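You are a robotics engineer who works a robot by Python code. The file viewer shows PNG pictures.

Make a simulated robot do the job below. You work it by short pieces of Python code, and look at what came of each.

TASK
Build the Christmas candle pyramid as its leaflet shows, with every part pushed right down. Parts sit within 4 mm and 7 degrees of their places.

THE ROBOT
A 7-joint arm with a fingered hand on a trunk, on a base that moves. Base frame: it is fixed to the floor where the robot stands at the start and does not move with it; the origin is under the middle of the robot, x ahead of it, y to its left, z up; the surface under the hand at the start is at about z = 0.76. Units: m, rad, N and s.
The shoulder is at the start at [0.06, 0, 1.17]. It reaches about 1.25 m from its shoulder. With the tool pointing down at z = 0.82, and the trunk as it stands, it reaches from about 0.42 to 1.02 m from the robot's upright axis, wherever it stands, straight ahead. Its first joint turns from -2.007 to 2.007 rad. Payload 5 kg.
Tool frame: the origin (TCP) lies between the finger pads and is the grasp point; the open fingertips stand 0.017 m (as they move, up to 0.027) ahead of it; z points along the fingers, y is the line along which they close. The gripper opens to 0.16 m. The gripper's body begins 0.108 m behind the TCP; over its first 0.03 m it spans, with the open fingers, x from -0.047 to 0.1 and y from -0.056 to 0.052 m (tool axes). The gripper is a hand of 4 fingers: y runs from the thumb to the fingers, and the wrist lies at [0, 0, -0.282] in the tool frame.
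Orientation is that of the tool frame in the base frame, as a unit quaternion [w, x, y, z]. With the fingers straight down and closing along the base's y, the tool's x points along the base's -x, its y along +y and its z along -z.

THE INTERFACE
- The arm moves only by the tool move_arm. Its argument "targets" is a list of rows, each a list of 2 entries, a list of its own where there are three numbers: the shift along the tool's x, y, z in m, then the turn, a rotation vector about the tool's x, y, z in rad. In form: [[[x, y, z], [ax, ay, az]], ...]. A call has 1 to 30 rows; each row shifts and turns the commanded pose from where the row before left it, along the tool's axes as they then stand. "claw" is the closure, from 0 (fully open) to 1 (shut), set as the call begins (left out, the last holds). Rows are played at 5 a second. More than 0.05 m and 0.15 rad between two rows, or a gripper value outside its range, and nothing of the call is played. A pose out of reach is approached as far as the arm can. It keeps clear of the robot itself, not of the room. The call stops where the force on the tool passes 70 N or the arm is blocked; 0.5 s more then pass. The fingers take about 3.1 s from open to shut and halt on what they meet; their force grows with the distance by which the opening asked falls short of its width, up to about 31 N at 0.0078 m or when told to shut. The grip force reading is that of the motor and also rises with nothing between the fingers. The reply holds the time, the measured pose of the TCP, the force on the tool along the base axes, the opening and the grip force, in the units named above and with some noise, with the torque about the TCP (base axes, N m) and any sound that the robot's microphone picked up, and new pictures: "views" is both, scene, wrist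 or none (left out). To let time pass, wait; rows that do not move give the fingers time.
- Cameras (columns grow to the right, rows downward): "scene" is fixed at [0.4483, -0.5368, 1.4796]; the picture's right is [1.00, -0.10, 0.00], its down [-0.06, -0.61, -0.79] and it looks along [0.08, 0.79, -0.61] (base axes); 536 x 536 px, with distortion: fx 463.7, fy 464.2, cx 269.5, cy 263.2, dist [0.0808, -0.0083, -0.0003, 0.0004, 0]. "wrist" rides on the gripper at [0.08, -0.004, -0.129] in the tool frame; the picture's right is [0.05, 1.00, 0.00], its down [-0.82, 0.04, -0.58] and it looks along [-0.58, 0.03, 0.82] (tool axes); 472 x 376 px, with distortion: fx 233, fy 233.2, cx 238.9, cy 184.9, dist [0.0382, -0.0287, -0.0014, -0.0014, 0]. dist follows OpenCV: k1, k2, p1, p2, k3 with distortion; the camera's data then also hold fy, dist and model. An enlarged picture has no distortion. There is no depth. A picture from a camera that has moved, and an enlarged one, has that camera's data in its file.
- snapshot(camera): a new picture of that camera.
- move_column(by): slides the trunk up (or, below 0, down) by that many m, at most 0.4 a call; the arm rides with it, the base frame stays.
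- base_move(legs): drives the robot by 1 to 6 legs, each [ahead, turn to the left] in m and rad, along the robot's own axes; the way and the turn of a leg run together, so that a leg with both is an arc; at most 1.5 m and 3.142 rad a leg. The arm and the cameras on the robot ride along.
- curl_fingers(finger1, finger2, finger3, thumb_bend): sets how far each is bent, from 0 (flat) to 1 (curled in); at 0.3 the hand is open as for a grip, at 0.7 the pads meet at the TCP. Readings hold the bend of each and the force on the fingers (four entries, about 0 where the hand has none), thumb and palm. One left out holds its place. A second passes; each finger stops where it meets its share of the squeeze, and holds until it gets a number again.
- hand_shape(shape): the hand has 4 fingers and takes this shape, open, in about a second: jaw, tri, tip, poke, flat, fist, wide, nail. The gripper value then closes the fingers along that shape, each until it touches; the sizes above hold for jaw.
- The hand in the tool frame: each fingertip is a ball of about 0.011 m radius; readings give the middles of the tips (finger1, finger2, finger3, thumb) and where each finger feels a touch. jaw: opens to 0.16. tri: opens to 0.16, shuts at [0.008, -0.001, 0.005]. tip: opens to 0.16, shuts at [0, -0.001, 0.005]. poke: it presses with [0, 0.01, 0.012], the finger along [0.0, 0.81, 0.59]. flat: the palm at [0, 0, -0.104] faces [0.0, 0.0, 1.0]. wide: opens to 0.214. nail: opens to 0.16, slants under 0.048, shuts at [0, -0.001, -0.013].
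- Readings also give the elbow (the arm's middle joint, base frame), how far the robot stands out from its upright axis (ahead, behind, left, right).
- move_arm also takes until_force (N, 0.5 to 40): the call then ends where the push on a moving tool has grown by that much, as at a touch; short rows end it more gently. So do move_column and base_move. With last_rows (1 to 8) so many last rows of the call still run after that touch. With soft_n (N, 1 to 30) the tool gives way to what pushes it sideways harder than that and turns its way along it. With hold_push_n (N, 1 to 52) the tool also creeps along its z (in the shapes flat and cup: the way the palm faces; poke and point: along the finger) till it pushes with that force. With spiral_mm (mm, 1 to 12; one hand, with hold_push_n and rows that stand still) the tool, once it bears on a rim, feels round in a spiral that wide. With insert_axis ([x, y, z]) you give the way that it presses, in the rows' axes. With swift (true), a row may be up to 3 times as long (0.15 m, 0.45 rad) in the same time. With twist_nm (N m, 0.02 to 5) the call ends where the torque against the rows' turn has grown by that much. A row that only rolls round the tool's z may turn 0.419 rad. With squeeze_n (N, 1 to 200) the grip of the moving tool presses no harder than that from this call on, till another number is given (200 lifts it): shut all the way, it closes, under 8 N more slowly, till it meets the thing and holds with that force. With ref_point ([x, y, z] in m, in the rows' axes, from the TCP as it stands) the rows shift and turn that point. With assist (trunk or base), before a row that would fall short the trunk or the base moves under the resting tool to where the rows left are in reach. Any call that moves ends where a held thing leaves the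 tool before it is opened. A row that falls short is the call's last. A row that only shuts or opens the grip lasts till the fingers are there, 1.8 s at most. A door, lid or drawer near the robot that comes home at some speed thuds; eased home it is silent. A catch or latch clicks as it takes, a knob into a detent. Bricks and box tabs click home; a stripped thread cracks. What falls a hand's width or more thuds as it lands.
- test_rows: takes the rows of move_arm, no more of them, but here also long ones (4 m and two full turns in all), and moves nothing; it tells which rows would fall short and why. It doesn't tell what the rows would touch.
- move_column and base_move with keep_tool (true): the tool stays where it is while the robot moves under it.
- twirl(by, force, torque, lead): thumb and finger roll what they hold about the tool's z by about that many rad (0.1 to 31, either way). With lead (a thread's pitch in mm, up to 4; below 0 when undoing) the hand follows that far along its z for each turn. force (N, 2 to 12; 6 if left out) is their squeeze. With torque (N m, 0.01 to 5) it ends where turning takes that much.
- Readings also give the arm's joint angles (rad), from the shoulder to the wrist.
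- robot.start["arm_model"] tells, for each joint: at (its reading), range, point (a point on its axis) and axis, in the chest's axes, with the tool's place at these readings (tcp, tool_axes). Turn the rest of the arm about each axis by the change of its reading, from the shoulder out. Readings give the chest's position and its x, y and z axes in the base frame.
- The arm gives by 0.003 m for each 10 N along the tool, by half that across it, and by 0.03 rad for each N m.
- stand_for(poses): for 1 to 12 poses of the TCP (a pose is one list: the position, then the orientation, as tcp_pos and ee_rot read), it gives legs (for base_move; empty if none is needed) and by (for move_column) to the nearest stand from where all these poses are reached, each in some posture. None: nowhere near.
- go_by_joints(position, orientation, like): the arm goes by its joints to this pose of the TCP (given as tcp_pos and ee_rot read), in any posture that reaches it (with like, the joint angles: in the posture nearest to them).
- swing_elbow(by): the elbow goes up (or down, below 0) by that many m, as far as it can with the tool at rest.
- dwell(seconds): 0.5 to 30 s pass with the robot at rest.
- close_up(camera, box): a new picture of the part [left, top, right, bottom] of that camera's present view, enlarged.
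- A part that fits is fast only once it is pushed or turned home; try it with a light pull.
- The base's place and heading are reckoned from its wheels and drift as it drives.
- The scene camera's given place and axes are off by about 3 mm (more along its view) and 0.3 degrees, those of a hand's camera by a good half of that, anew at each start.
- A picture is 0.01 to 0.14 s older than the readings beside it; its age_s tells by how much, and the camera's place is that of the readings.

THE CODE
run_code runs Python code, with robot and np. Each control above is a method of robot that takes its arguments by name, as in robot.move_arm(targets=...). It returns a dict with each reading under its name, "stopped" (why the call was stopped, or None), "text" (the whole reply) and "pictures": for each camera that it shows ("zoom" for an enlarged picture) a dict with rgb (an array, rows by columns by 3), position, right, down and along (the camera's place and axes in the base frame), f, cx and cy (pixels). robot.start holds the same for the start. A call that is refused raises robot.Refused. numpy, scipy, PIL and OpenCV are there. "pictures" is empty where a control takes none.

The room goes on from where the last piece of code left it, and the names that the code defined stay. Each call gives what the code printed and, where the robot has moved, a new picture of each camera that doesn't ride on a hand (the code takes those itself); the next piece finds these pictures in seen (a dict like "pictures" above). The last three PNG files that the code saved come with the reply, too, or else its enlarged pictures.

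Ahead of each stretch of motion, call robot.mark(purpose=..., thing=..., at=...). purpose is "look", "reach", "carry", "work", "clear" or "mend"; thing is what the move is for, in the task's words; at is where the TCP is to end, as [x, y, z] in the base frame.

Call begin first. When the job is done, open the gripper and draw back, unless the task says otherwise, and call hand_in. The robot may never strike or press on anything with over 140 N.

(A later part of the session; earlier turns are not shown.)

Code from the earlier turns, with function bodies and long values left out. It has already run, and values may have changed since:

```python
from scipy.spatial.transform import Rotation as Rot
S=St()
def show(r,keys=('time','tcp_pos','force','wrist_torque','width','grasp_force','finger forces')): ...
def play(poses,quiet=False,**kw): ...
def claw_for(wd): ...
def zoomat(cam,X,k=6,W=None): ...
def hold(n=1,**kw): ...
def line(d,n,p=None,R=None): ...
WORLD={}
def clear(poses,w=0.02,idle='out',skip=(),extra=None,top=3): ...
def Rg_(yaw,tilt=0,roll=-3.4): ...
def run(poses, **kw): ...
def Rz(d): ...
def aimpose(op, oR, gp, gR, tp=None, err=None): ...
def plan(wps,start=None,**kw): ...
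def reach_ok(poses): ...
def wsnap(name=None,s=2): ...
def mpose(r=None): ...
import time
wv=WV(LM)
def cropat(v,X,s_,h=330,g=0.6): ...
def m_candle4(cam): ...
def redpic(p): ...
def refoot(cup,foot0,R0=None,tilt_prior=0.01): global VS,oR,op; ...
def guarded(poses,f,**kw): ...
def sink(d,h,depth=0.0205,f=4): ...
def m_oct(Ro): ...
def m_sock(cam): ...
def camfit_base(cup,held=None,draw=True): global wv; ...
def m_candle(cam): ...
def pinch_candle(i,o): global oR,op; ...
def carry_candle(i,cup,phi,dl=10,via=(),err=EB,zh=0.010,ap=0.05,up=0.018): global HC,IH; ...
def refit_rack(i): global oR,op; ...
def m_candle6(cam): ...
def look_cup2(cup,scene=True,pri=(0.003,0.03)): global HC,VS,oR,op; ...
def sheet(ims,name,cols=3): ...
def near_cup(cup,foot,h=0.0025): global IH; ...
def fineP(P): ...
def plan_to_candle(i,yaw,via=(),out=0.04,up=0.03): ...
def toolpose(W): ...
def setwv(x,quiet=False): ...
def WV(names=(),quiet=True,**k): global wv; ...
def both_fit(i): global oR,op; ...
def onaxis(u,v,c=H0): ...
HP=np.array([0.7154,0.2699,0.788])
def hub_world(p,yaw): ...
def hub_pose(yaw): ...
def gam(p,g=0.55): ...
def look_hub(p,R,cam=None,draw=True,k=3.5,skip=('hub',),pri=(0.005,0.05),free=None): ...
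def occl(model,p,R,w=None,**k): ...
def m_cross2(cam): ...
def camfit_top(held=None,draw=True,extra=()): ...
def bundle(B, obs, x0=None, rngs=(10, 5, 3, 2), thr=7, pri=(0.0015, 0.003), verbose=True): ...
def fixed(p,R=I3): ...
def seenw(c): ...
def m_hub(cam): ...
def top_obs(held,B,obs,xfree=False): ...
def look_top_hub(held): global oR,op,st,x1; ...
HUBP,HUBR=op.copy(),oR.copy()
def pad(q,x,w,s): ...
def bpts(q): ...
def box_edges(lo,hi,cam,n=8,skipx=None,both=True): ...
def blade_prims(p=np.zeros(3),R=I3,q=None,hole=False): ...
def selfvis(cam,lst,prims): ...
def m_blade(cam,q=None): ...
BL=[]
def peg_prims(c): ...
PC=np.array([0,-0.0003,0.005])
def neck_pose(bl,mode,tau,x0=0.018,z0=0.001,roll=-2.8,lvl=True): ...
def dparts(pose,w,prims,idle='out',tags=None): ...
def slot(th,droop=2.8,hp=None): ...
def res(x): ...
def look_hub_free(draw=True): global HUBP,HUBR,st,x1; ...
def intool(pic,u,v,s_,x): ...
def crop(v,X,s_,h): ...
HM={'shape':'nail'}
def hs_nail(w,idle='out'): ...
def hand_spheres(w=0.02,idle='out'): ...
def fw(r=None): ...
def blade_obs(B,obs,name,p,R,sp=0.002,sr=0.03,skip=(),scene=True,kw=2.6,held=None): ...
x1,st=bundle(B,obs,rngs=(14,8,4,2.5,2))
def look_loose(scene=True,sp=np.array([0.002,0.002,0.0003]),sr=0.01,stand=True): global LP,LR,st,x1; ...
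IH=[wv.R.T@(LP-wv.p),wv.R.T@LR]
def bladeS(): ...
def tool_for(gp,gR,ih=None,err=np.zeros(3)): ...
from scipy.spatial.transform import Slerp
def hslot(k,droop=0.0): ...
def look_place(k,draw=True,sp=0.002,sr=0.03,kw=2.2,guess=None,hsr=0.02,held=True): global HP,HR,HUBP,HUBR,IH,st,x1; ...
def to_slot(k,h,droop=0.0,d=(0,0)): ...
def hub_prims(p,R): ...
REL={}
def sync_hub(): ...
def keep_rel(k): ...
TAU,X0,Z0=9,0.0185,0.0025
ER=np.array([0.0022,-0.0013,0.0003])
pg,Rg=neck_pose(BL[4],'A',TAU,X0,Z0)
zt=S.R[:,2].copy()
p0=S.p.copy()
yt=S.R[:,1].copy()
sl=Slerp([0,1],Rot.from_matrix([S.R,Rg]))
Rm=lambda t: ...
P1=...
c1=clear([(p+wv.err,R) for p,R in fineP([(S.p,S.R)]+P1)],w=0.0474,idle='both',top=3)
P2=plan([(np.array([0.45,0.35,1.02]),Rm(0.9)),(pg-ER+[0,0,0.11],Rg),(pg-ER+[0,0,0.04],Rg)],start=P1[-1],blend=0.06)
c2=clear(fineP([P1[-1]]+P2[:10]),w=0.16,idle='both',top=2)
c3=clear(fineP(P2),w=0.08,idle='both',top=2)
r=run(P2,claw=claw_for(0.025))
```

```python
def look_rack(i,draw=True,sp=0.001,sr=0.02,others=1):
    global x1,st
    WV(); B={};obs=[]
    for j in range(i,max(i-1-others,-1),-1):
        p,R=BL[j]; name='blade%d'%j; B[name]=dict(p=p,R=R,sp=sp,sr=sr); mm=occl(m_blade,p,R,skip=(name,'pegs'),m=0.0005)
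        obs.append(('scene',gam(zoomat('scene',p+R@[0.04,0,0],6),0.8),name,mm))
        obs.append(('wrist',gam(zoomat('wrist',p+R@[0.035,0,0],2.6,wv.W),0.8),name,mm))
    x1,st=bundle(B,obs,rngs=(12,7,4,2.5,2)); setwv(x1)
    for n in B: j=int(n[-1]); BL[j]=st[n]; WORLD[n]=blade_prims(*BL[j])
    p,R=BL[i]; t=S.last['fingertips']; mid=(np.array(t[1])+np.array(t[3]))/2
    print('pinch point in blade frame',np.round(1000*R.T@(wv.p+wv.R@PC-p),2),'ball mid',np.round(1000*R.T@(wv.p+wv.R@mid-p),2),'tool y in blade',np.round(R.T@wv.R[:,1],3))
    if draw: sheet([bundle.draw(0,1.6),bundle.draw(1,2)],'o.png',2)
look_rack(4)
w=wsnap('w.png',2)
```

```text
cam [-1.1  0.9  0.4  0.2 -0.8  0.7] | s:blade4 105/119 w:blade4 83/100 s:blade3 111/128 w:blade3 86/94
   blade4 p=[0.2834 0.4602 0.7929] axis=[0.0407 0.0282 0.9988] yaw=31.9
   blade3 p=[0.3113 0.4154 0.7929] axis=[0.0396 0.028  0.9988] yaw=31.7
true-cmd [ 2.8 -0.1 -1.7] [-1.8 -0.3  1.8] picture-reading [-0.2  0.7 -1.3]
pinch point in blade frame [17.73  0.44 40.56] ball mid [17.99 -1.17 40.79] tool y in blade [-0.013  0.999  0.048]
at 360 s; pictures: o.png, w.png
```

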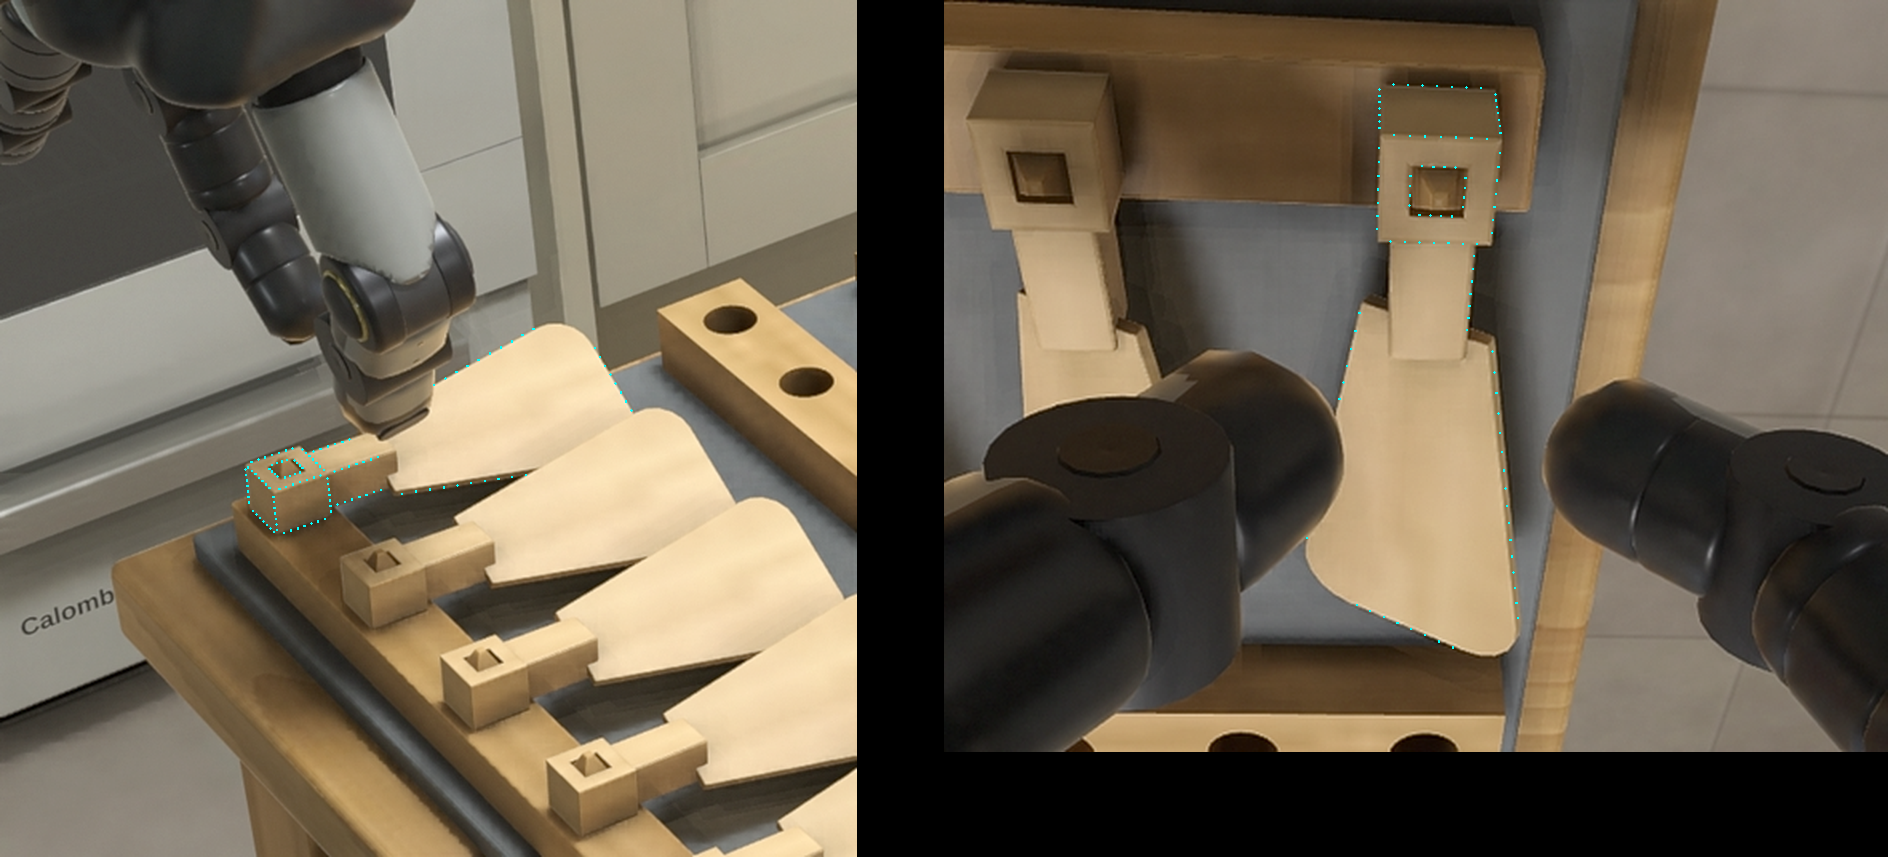

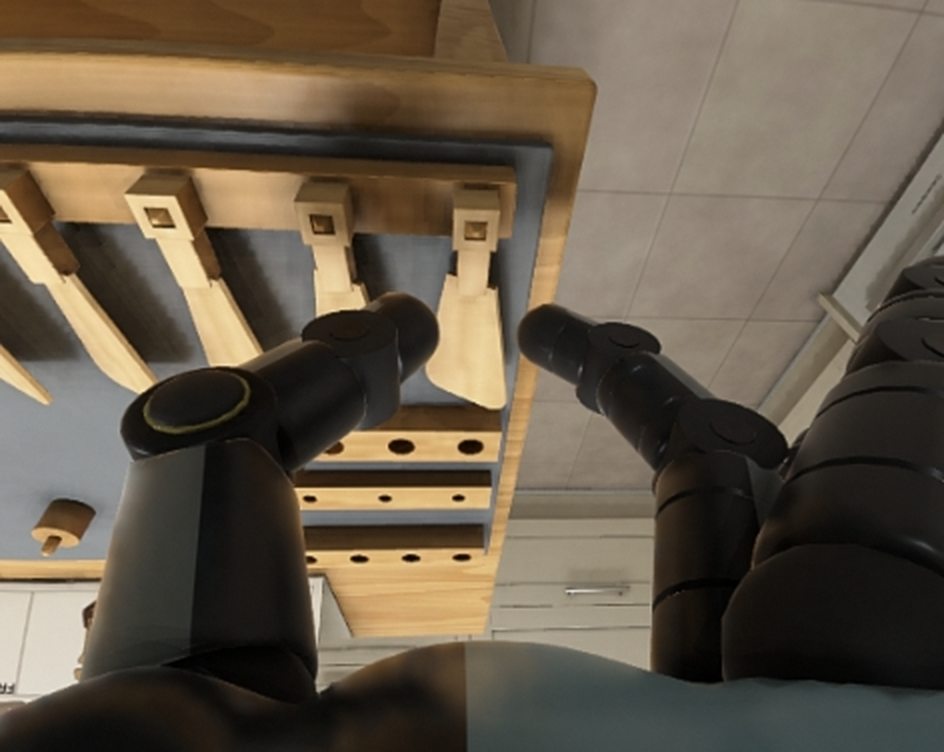

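```python
def down_to_neck(i,x0=0.0183,z0=0.0028,dy=0.0):
    pg,Rg=neck_pose(BL[i],'A',TAU,x0,z0); pg=pg+BL[i][1][:,1]*dy
    Rc=Rg@wv.R.T@S.R; pc=pg-wv.err; S.e=mpose()[0]-S.p
    h=S.p[2]-pc[2]
    P=[(pc+[0,0,h*f],Rc) for f in (0.78,0.55,0.35,0.2,0.08,0)]
    print(clear([(p+wv.err,R) for p,R in fineP(P)],w=fw(),idle='out',top=3))
    r=guarded(P,3.0); time.sleep(0.4); return r
r=down_to_neck(4)
look_rack(4)
```

```text
[(-0.2, 'brack', 'thumbtip', 15), (4.0, 'blade4', 'f2tip', 14), (4.6, 'blade3', 'thumbtip', 15)]
stopped: None | time=362.4 tcp_pos=[0.2989, 0.4673, 0.8011] force=[-0.1, -0.2, -0.9] wrist_torque=[0.0, -0.03, -0.01] width=0.0266 grasp_force=0.1 finger forces=[0.0, 0.0, 0.0, 0.0, 0.0, 0.0]
  rows 6 err mm [ 2.3608 -0.1675  0.2348] mrad [-1.4004 -0.6491  3.6797]
   ["joints allow a turn about the tool's z of: [2.269, -4.887]"]
cam [-0.   1.   0.8  0.3 -0.1 -0.3] | s:blade4 73/83 w:blade4 82/97 s:blade3 101/118 w:blade3 85/90
   blade4 p=[0.2833 0.4601 0.793 ] axis=[0.0513 0.014  0.9986] yaw=31.6
   blade3 p=[0.3113 0.4153 0.793 ] axis=[0.0395 0.034  0.9986] yaw=32.0
true-cmd [ 3.1  0.3 -1. ] [-3.6  1.2  6.3] picture-reading [-0.3 -0.3 -1.4]
pinch point in blade frame [18.78  0.36  3.48] ball mid [19.05 -1.24  3.73] tool y in blade [-0.019  0.999  0.032]
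at 362 s; pictures: scene, o.png
```

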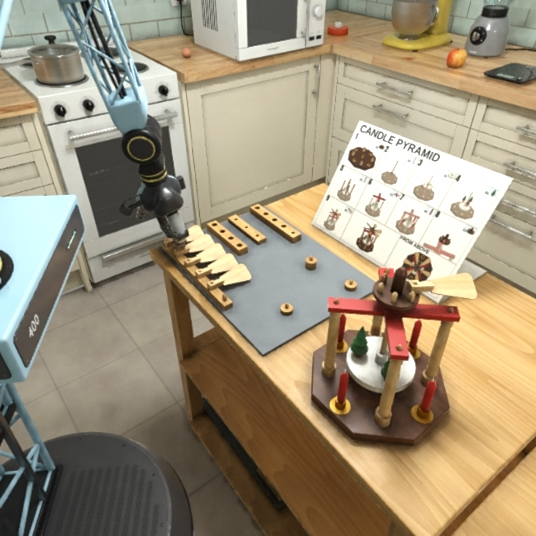

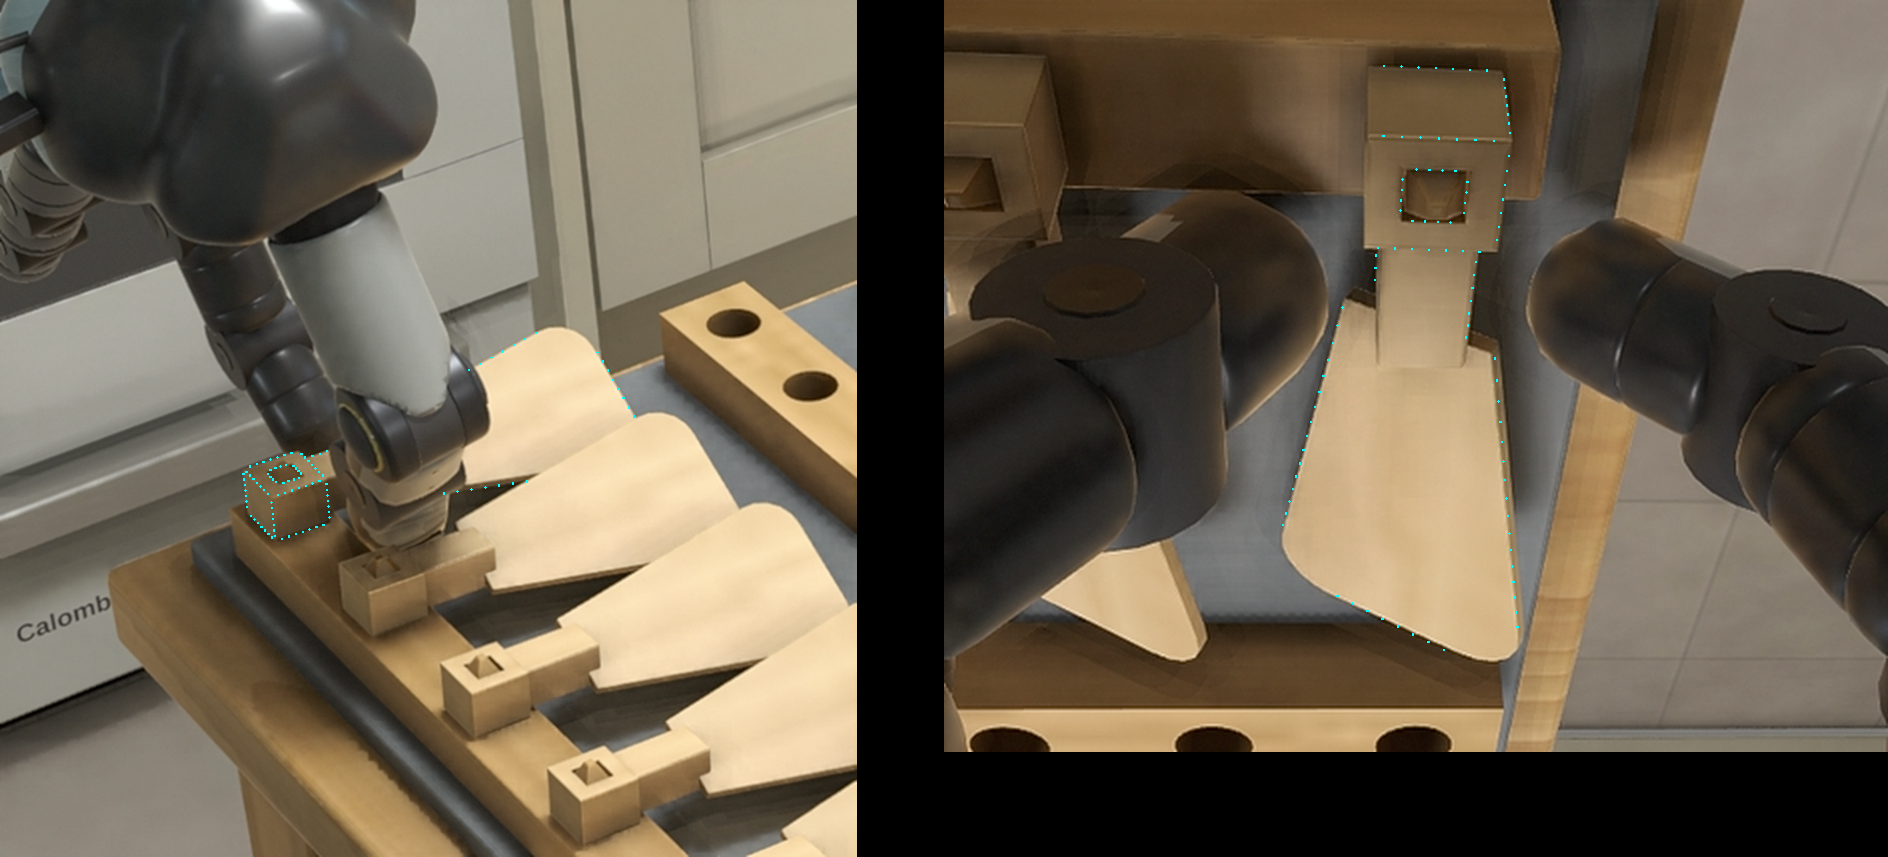

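```python
S.e=mpose()[0]-S.p
r=play(line([-0.0003,-0.0002,-0.0013],1)+[(S.p+[-0.0003,-0.0002,-0.0013],S.R)]*2,claw=1.0,squeeze_n=10)
print(r['fingertips'],r['bend'])
look_rack(4)
p,R=BL[4]; print([None if t is None else np.round(1000*R.T@(wv.p+wv.R@np.array(t)-p),1) for t in r.get('touch',[])])
```

```text
stopped: None | time=363.4 tcp_pos=[0.2997, 0.4674, 0.7996] force=[-0.5, -0.5, 0.5] wrist_torque=[0.0, 0.03, 0.01] width=0.0082 grasp_force=6.7 finger forces=[0.1, 1.9, 0.0, 0.0, 2.1, 0.0]
  rows 3 err mm [3.4604 0.1361 0.0348] mrad [-1.4004 -0.6491  3.6797]
   ['mean force: [-0.34, -0.44, -0.05]', 'touch: [-, [-0.006, 0.0083, 0.0064], -, [-0.0016, -0.0089, 0.0072]]', "joints allow a turn about the tool's z of: [2.269, -4.887]"]
[[0.03, 0.1238, -0.0131], [0.0009, 0.0145, 0.0069], [-0.0306, 0.1216, -0.0108], [-0.0003, -0.0189, 0.0038]] [0.02, 0.68, 0.04, 0.67]
cam [-1.   0.1  0.7 -0.1 -0.3  0.7] | s:blade4 65/82 w:blade4 72/92 s:blade3 110/124 w:blade3 86/93
   blade4 p=[0.2833 0.4601 0.7931] axis=[ 0.0423 -0.0003  0.9991] yaw=30.0
   blade3 p=[0.3114 0.4152 0.793 ] axis=[0.0405 0.0322 0.9987] yaw=32.0
true-cmd [ 3.5  0.4 -0.6] [-3.2  1.3  5.3] picture-reading [-1.   0.7 -0.2]
pinch point in blade frame [18.87  0.82  2.19] ball mid [18.72 -1.08  1.75] tool y in blade [-0.045  0.999  0.025]
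[None, array([24.6,  9.7,  2.2]), None, array([21.2, -7.6,  0.1])]
at 363 s; pictures: scene, o.png
```

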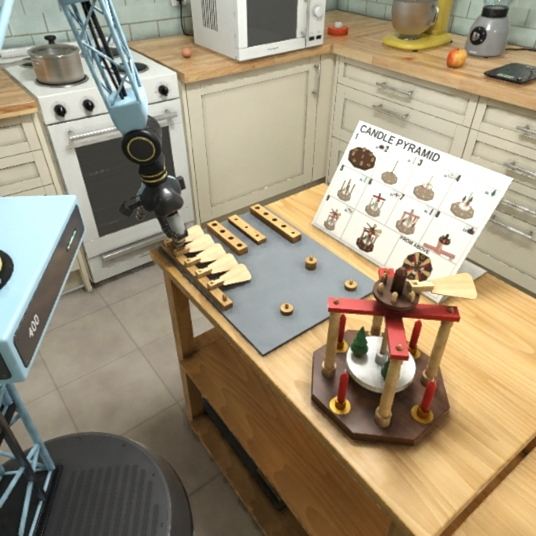

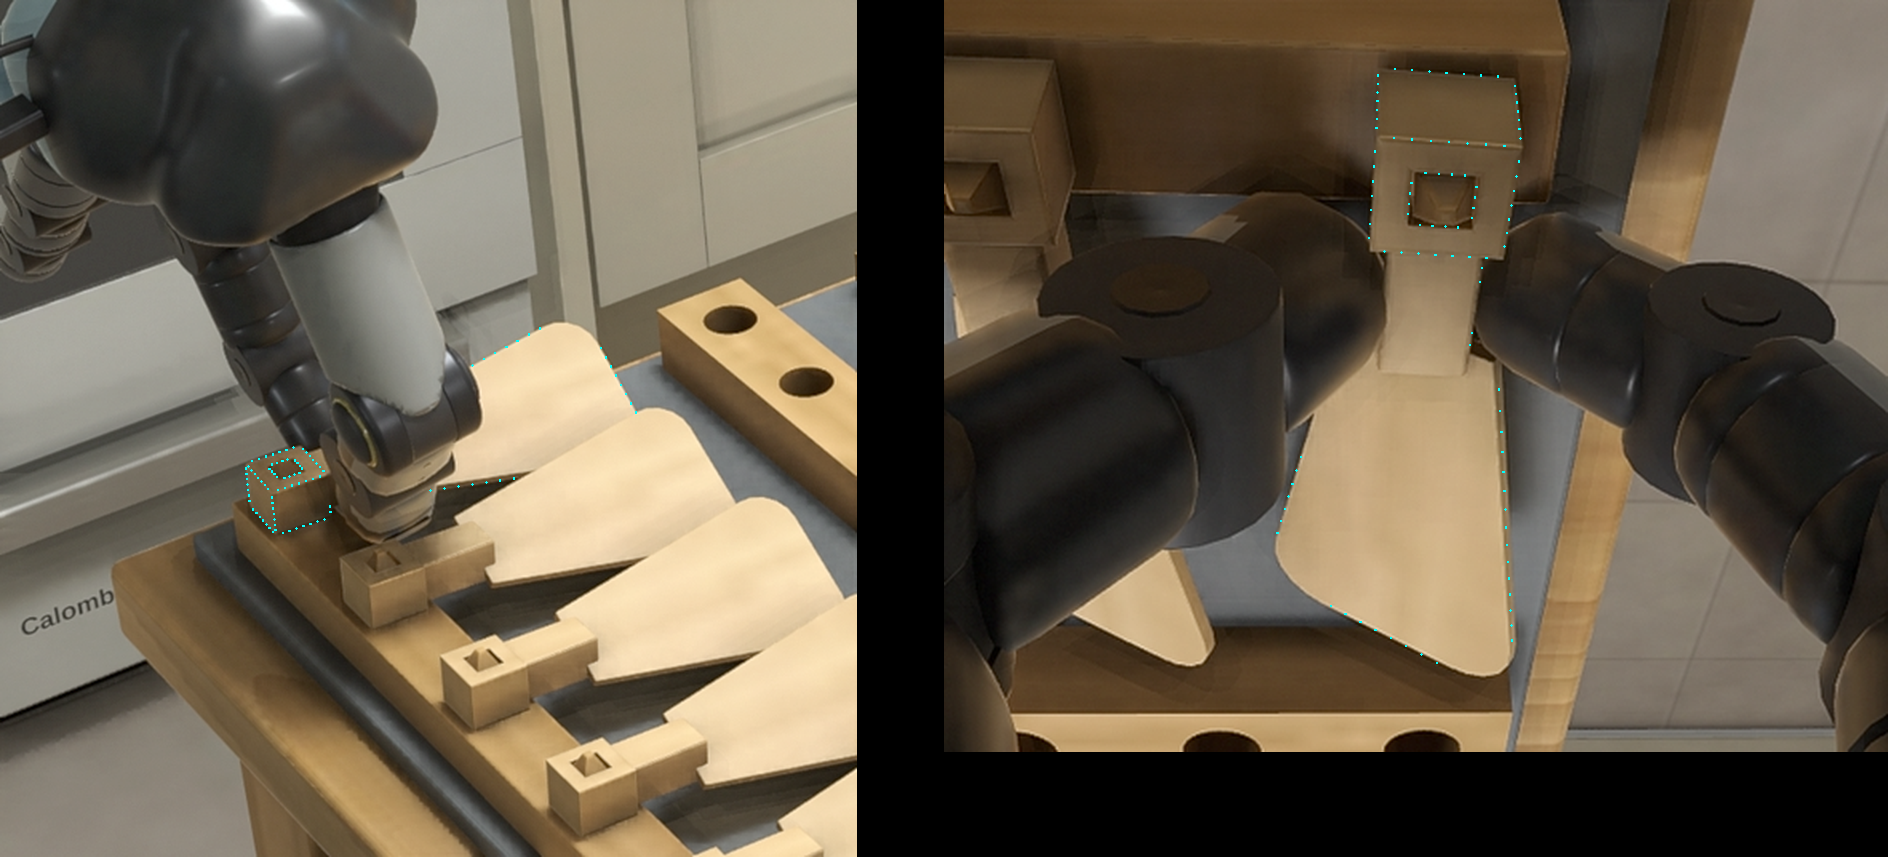

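```python
def look_held(draw=True,sp=0.002,sr=0.05,others=(),guess=None):
    global x1,st,HP,HR,IH
    WV(); B={};obs=[]
    HP,HR=(wv.p+wv.R@IH[0],wv.R@IH[1]) if guess is None else guess
    B['heldb']=dict(p=HP,R=HR,sp=sp,sr=sr); mm=occl(m_blade,HP,HR,m=0.0005,skip=('pegs',))
    obs.append(('scene',gam(zoomat('scene',HP+HR@[0.035,0,0],6),0.8),'heldb',mm))
    obs.append(('wrist',gam(zoomat('wrist',HP+HR@[0.035,0,0],2.4,wv.W),0.8),'heldb',mm))
    WORLD['heldb']=blade_prims(HP,HR)
    for j in others:
        p,R=BL[j]; name='blade%d'%j; B[name]=dict(p=p,R=R,sp=0.0003,sr=0.01); mm=occl(m_blade,p,R,skip=(name,'pegs'),m=0.0005)
        obs.append(('wrist',gam(zoomat('wrist',p+R@[0.035,0,0],2.6,wv.W),0.8),name,mm))
    x1,st=bundle(B,obs,rngs=(14,8,4,2.5,2)); setwv(x1); HP,HR=st['heldb']; WORLD.pop('heldb')
    IH=[wv.R.T@(HP-wv.p),wv.R.T@HR]
    print('ypr',np.round(Rot.from_matrix(HR).as_euler('ZYX',degrees=True),1),'pinch in blade',np.round(1000*IH[1].T@(PC-IH[0]),1),'IH',np.round(1000*IH[0],1),np.round(Rot.from_matrix(IH[1]).as_euler('ZYX',degrees=True),1))
    print('touch',[None if t is None else np.round(1000*IH[1].T@(np.array(t)-IH[0]),1) for t in S.last.get('touch',[])])
    if draw: sheet([bundle.draw(0,1.6),bundle.draw(1,2)],'o.png',2)
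IH=[wv.R.T@(BL[4][0]-wv.p),wv.R.T@BL[4][1]]
robot.mark(purpose='carry',thing='blade',at=[0.72,0.04,1.0])
S.e=mpose()[0]-S.p; p0=S.p.copy()
r=guarded([(p0+[0,0,z],S.R) for z in (0,0.001,0.003,0.007,0.012,0.017,0.022)],4.0); time.sleep(0.4)
WORLD.pop('blade4')
look_held(others=(3,))
```

```text
stopped: None | time=365.3 tcp_pos=[0.2991, 0.468, 0.822] force=[-1.0, 0.4, 0.2] wrist_torque=[0.0, -0.01, 0.02] width=0.0098 grasp_force=4.7 finger forces=[0.0, 4.3, 0.1, 0.1, 4.0, 0.0]
  rows 7 err mm [2.8576 0.7334 0.4348] mrad [-2.0492  3.6875 -4.3543]
   ['touch: [-, [-0.0015, 0.0055, 0.0072], -, [-0.0002, -0.0065, 0.0062]]', "joints allow a turn about the tool's z of: [2.094, -4.887]"]
cam [-0.4 -0.1  0.8  0.  -0.5  0.2] | s:heldb 79/92 w:heldb 56/75 w:blade3 83/93
   heldb p=[0.2838 0.4602 0.8102] axis=[-0.0147  0.014   0.9998] yaw=28.2
   blade3 p=[0.3114 0.4152 0.7931] axis=[0.0357 0.0301 0.9989] yaw=31.6
true-cmd [ 4.  -0.  -0.8] [-2.   2.2 -1.3] picture-reading [ 0.6 -0.8 -0.6]
ypr [28.2 -0.4 -1.1] pinch in blade [18.8  0.7  6.2] IH [19.5 -0.2  8.3] [-176.    -8.3  175.5]
touch [None, array([20.2,  6.8,  4.6]), None, array([19.6, -5.3,  4.6])]
at 365 s; pictures: scene, o.png
```

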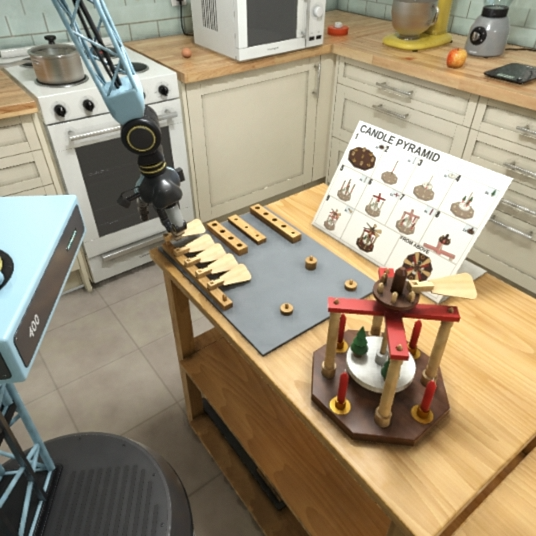

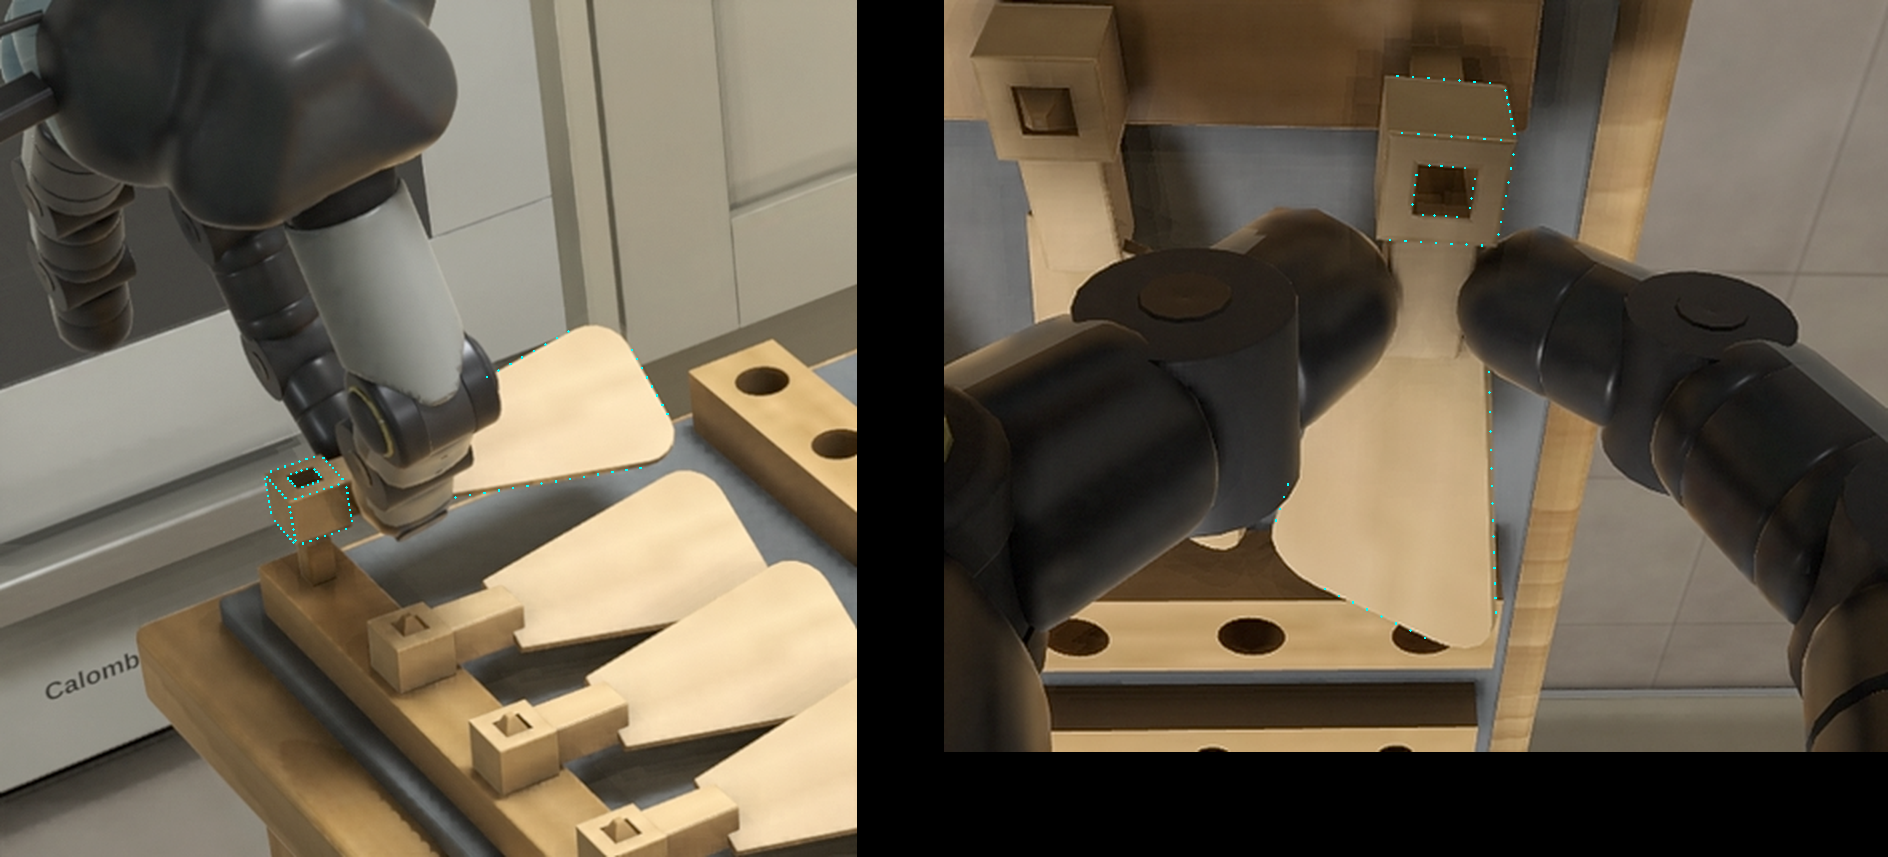

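```python
t=S.last['fingertips']; print('balls in blade',[np.round(1000*IH[1].T@(np.array(t[k])-IH[0]),1) for k in(1,3)])
print(WORLD['brack'])
robot.mark(purpose='mend',thing='blade',at=(wv.p-[0,0,0.011]).round(4).tolist())
PEG4=np.array([0.2834,0.4602,0.7929])
gR=Rz(31.8)@Rot.from_rotvec([0,np.radians(0.8),0]).as_matrix()
pa,Ra=aimpose(HP,HR,PEG4+[0,0,0.0155],gR); S.e=mpose()[0]-S.p
r=guarded([(pa,Ra)]+line([0,0,-0.0085],3,pa,Ra),3.5); time.sleep(0.4)
look_held(others=(3,))
```

```text
balls in blade [array([18.1, 13.9,  5.6]), array([ 20.8, -16.6,   6.2])]
[('b', array([0.353 , 0.3476, 0.778 ]), array([[-0.53 , -0.848,  0.   ],
       [ 0.848, -0.53 ,  0.   ],
       [ 0.   ,  0.   ,  1.   ]]), array([0.148 , 0.0106, 0.0075]))]
stopped: None | time=366.5 tcp_pos=[0.2989, 0.4678, 0.8104] force=[0.4, 0.0, 1.5] wrist_torque=[0.0, 0.01, 0.01] width=0.0087 grasp_force=4.8 finger forces=[0.1, 4.0, 0.0, 0.2, 3.8, 0.0]
  rows 4 err mm [ 3.3607 -0.3895 -0.5499] mrad [ 0.4321  1.0977 -3.2049]
   ['touch: [-, [-0.0009, 0.0049, 0.0071], -, [0.0002, -0.0082, 0.0067]]', "joints allow a turn about the tool's z of: [2.269, -4.712]"]
cam [ 0.7 -0.5  0.4  0.1 -1.9  1. ] | s:heldb 84/94 w:heldb 67/73 w:blade3 84/91
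   heldb p=[0.2835 0.4602 0.7992] axis=[0.0086 0.0065 0.9999] yaw=31.4
   blade3 p=[0.3114 0.4152 0.7931] axis=[0.0387 0.0306 0.9988] yaw=31.7
true-cmd [ 3.6 -0.3 -0.6] [ 0.8 -4.   1.4] picture-reading [ 1.  -0.6  0.6]
ypr [31.4  0.6 -0.1] pinch in blade [18.3  0.9  7.1] IH [19.2 -0.2  9.2] [-175.5   -8.5  175.4]
touch [None, array([19.1,  6.3,  5.5]), None, array([19. , -6.8,  4.8])]
at 366 s; pictures: scene, o.png
```

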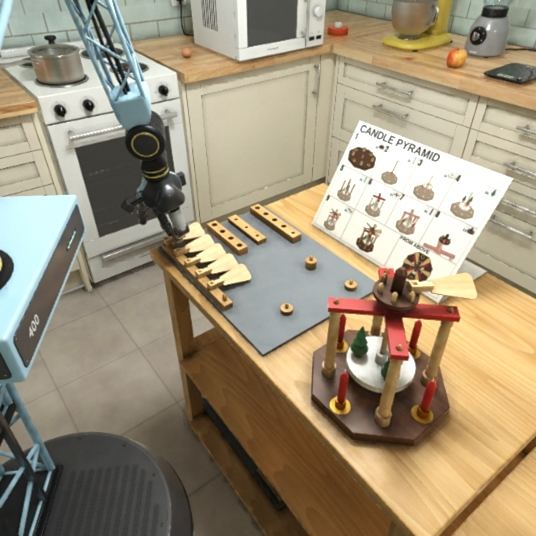

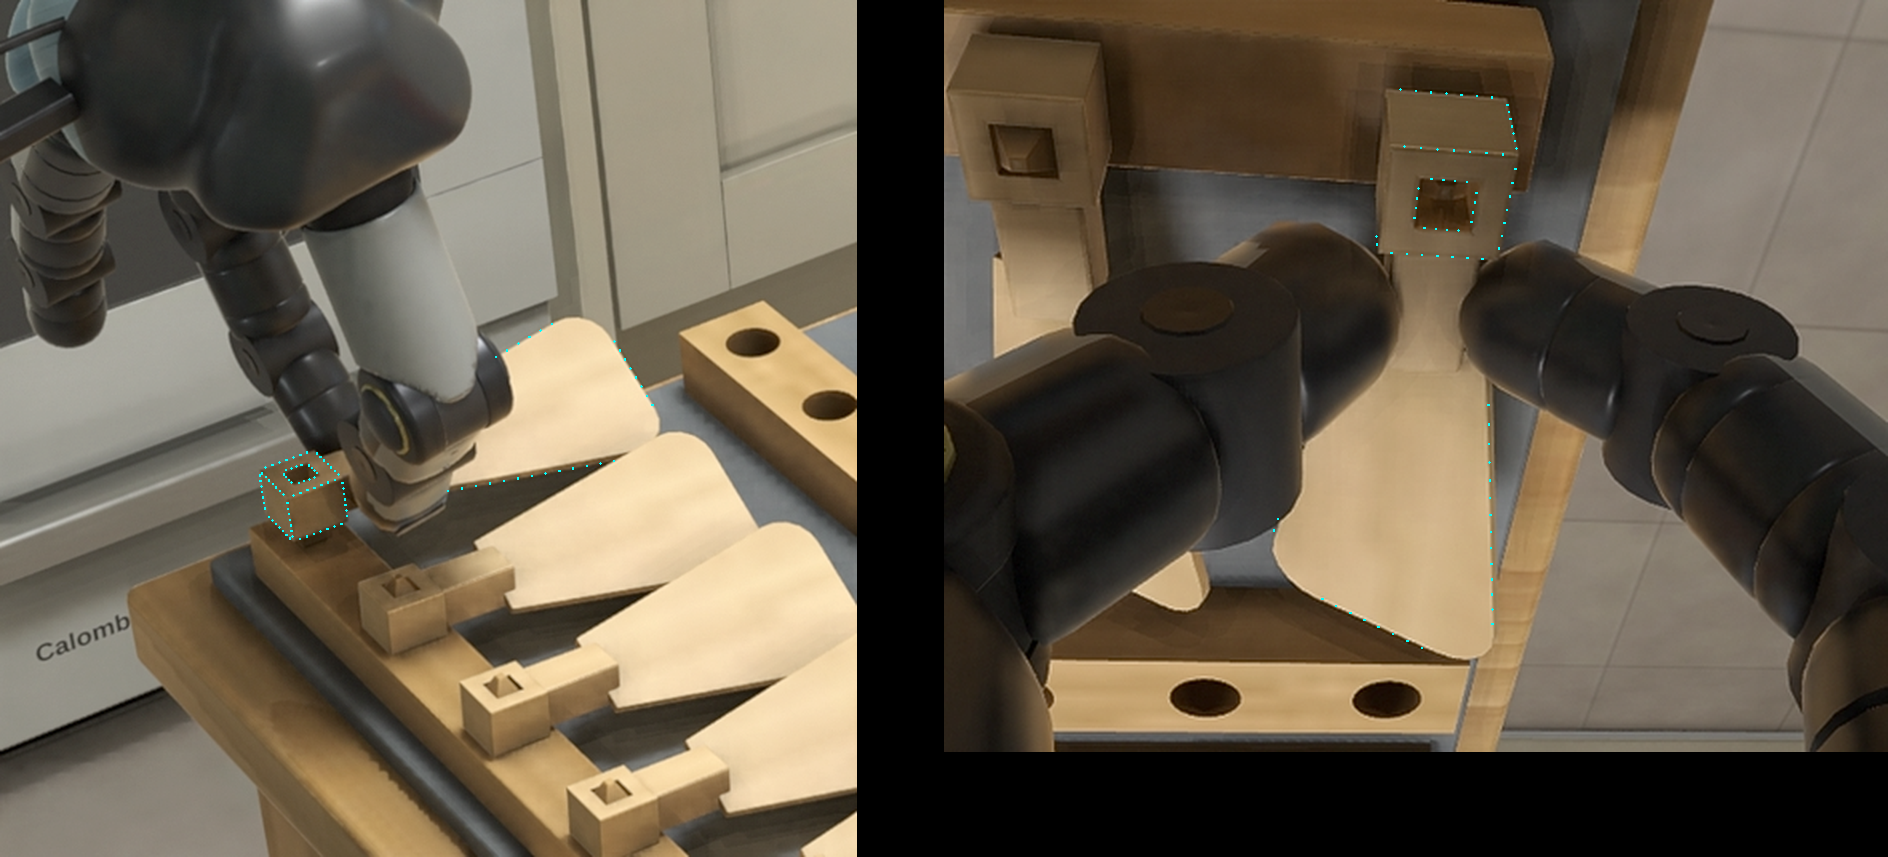

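```python
r=hold(2,claw=claw_for(0.021)); time.sleep(0.3)
BL[4]=(HP.copy(),Rz(31.6)@Rot.from_rotvec([0,np.radians(3),0]).as_matrix()); WORLD['blade4']=blade_prims(*BL[4])
look_rack(4,sp=0.003,sr=0.04); print(r['fingertips'])
```

```text
stopped: None | time=368.2 tcp_pos=[0.2988, 0.4681, 0.8104] force=[-1.1, 0.8, -0.4] wrist_torque=[0.01, 0.01, -0.03] width=0.0201 grasp_force=0.0 finger forces=[0.0, 0.1, 0.1, 0.0, 0.0, 0.1]
  rows 2 err mm [ 3.2593 -0.09   -0.5499] mrad [ 0.4321  0.8782 -0.7024]
   ['mean force: [-0.02, 0.07, -0.04]', "joints allow a turn about the tool's z of: [2.269, -4.712]"]
cam [ 0.5 -0.4  0.2 -0.5 -1.3  0.4] | s:blade4 90/96 w:blade4 96/105 s:blade3 105/120 w:blade3 83/92
   blade4 p=[0.2836 0.4603 0.7994] axis=[0.0855 0.05   0.9951] yaw=31.6
   blade3 p=[0.3114 0.4149 0.7933] axis=[0.0408 0.0331 0.9986] yaw=31.9
true-cmd [ 3.6 -0.3 -0.4] [ 1.  -3.4  0.9] picture-reading [ 1.  -0.6  0.6]
pinch point in blade frame [17.39  0.83  8.62] ball mid [17.45 -0.97  7.82] tool y in blade [-0.08   0.995  0.06 ]
[[0.0303, 0.1224, -0.0133], [0.0, 0.0197, 0.0068], [-0.0307, 0.1213, -0.0107], [0.0005, -0.024, 0.0045]]
at 368 s; pictures: scene, o.png
```

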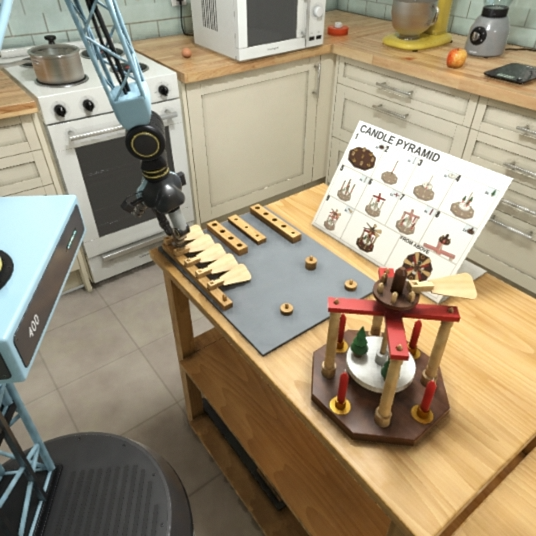

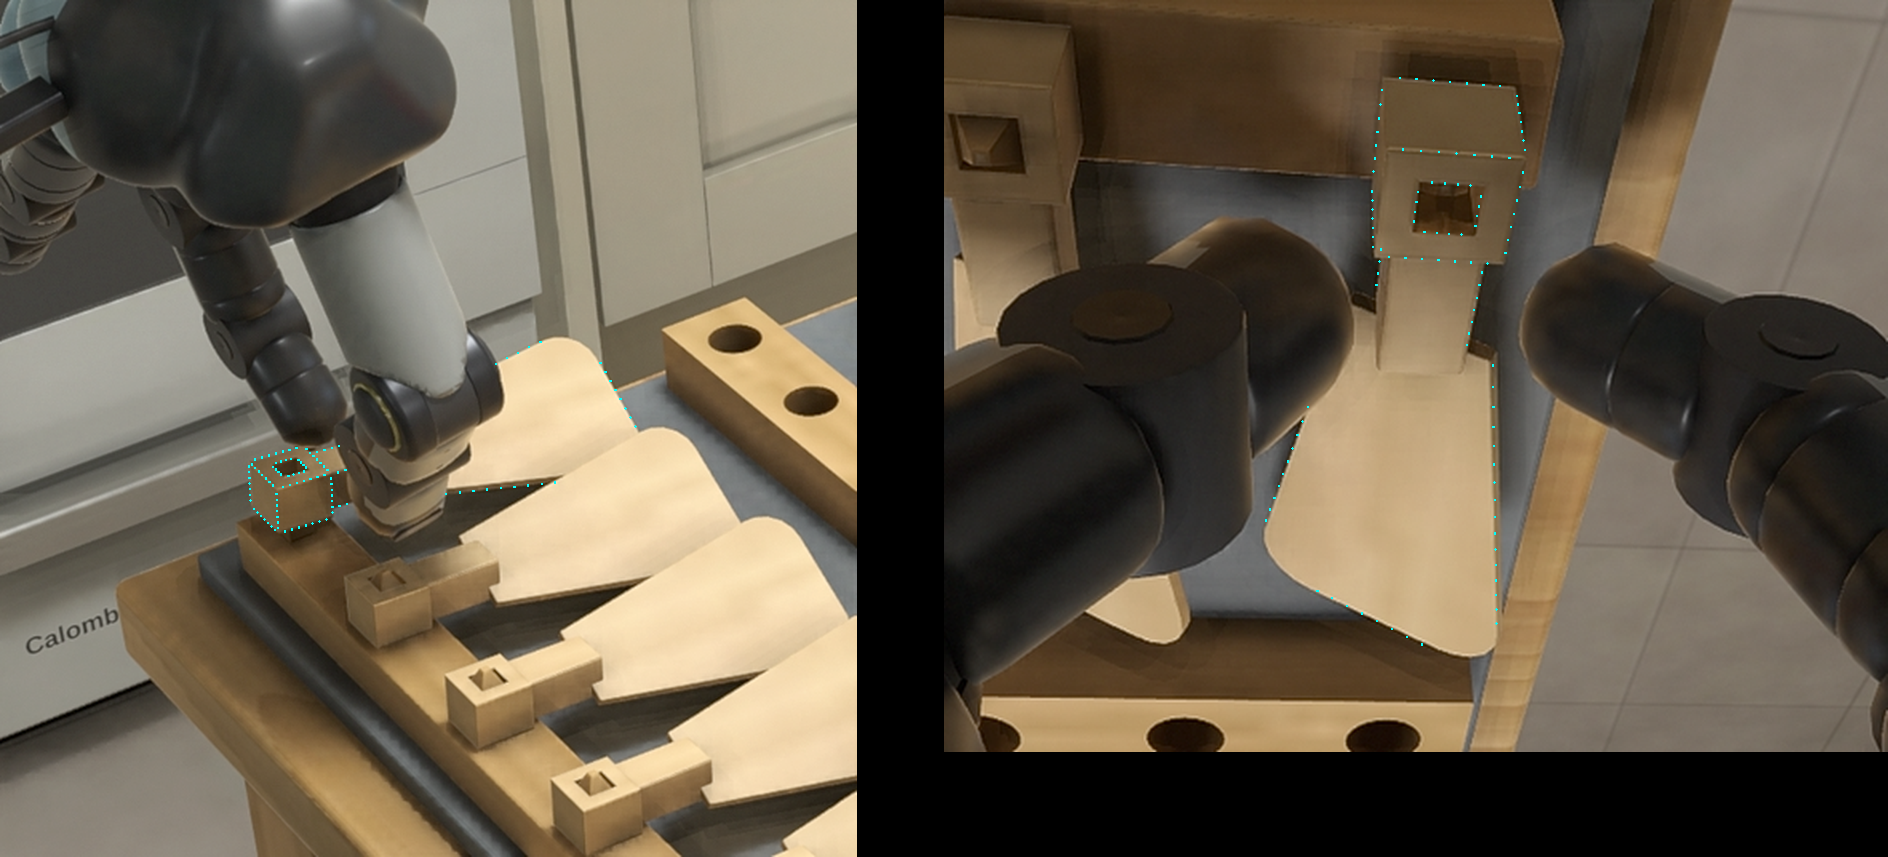

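```python
def neck_cmd(i,x0,z0,dy=0.0,dyaw=0.0,tau=None,roll=-2.8):
    p,R=BL[i]; az=np.degrees(np.arctan2(R[1,0],R[0,0])); Rg=Rg_(az+90+dyaw,TAU if tau is None else tau,roll)
    pg=p+R@[x0,dy,z0]-Rg@PC
    return pg-wv.err,Rg@wv.R.T@S.R
pc,Rc=neck_cmd(4,0.0168,0.001,0.0003,0.5,tau=7,roll=-2.8)
P=plan([(pc,Rc)],v=0.005,minrows=3)
print(len(P),clear([(p+wv.err,R) for p,R in fineP(P)],w=fw(),idle='out',top=3))
r=play(P); time.sleep(0.3)
look_rack(4)
```

```text
3 [(-1.2, 'brack', 'thumbtip', 6), (3.2, 'blade4', 'f2tip', 2), (8.7, 'blade3', 'thumbtip', 6)]
stopped: None | time=369.4 tcp_pos=[0.2985, 0.468, 0.8029] force=[0.1, -0.7, -0.5] wrist_torque=[0.01, 0.01, -0.01] width=0.0201 grasp_force=0.0 finger forces=[0.0, 0.0, 0.0, 0.1, 0.0, 0.0]
  rows 3 err mm [ 3.8305  0.7784 -0.5414] mrad [-3.1379  1.6819  1.1489]
   ["joints allow a turn about the tool's z of: [2.094, -4.712]"]
cam [-0.   0.3 -0.7 -0.3 -0.4 -0. ] | s:blade4 80/85 w:blade4 88/98 s:blade3 101/119 w:blade3 84/91
   blade4 p=[0.2836 0.4603 0.7995] axis=[0.0912 0.0456 0.9948] yaw=31.6
   blade3 p=[0.3114 0.4152 0.7931] axis=[0.0396 0.0329 0.9987] yaw=32.1
true-cmd [ 4.3  0.2 -0.8] [-1.2  0.5  6.1] picture-reading [ 0.7 -0.4 -1. ]
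pinch point in blade frame [17.69  0.43  0.58] ball mid [17.58 -0.89 -0.22] tool y in blade [-0.025  0.999  0.038]
at 369 s; pictures: scene, o.png
```

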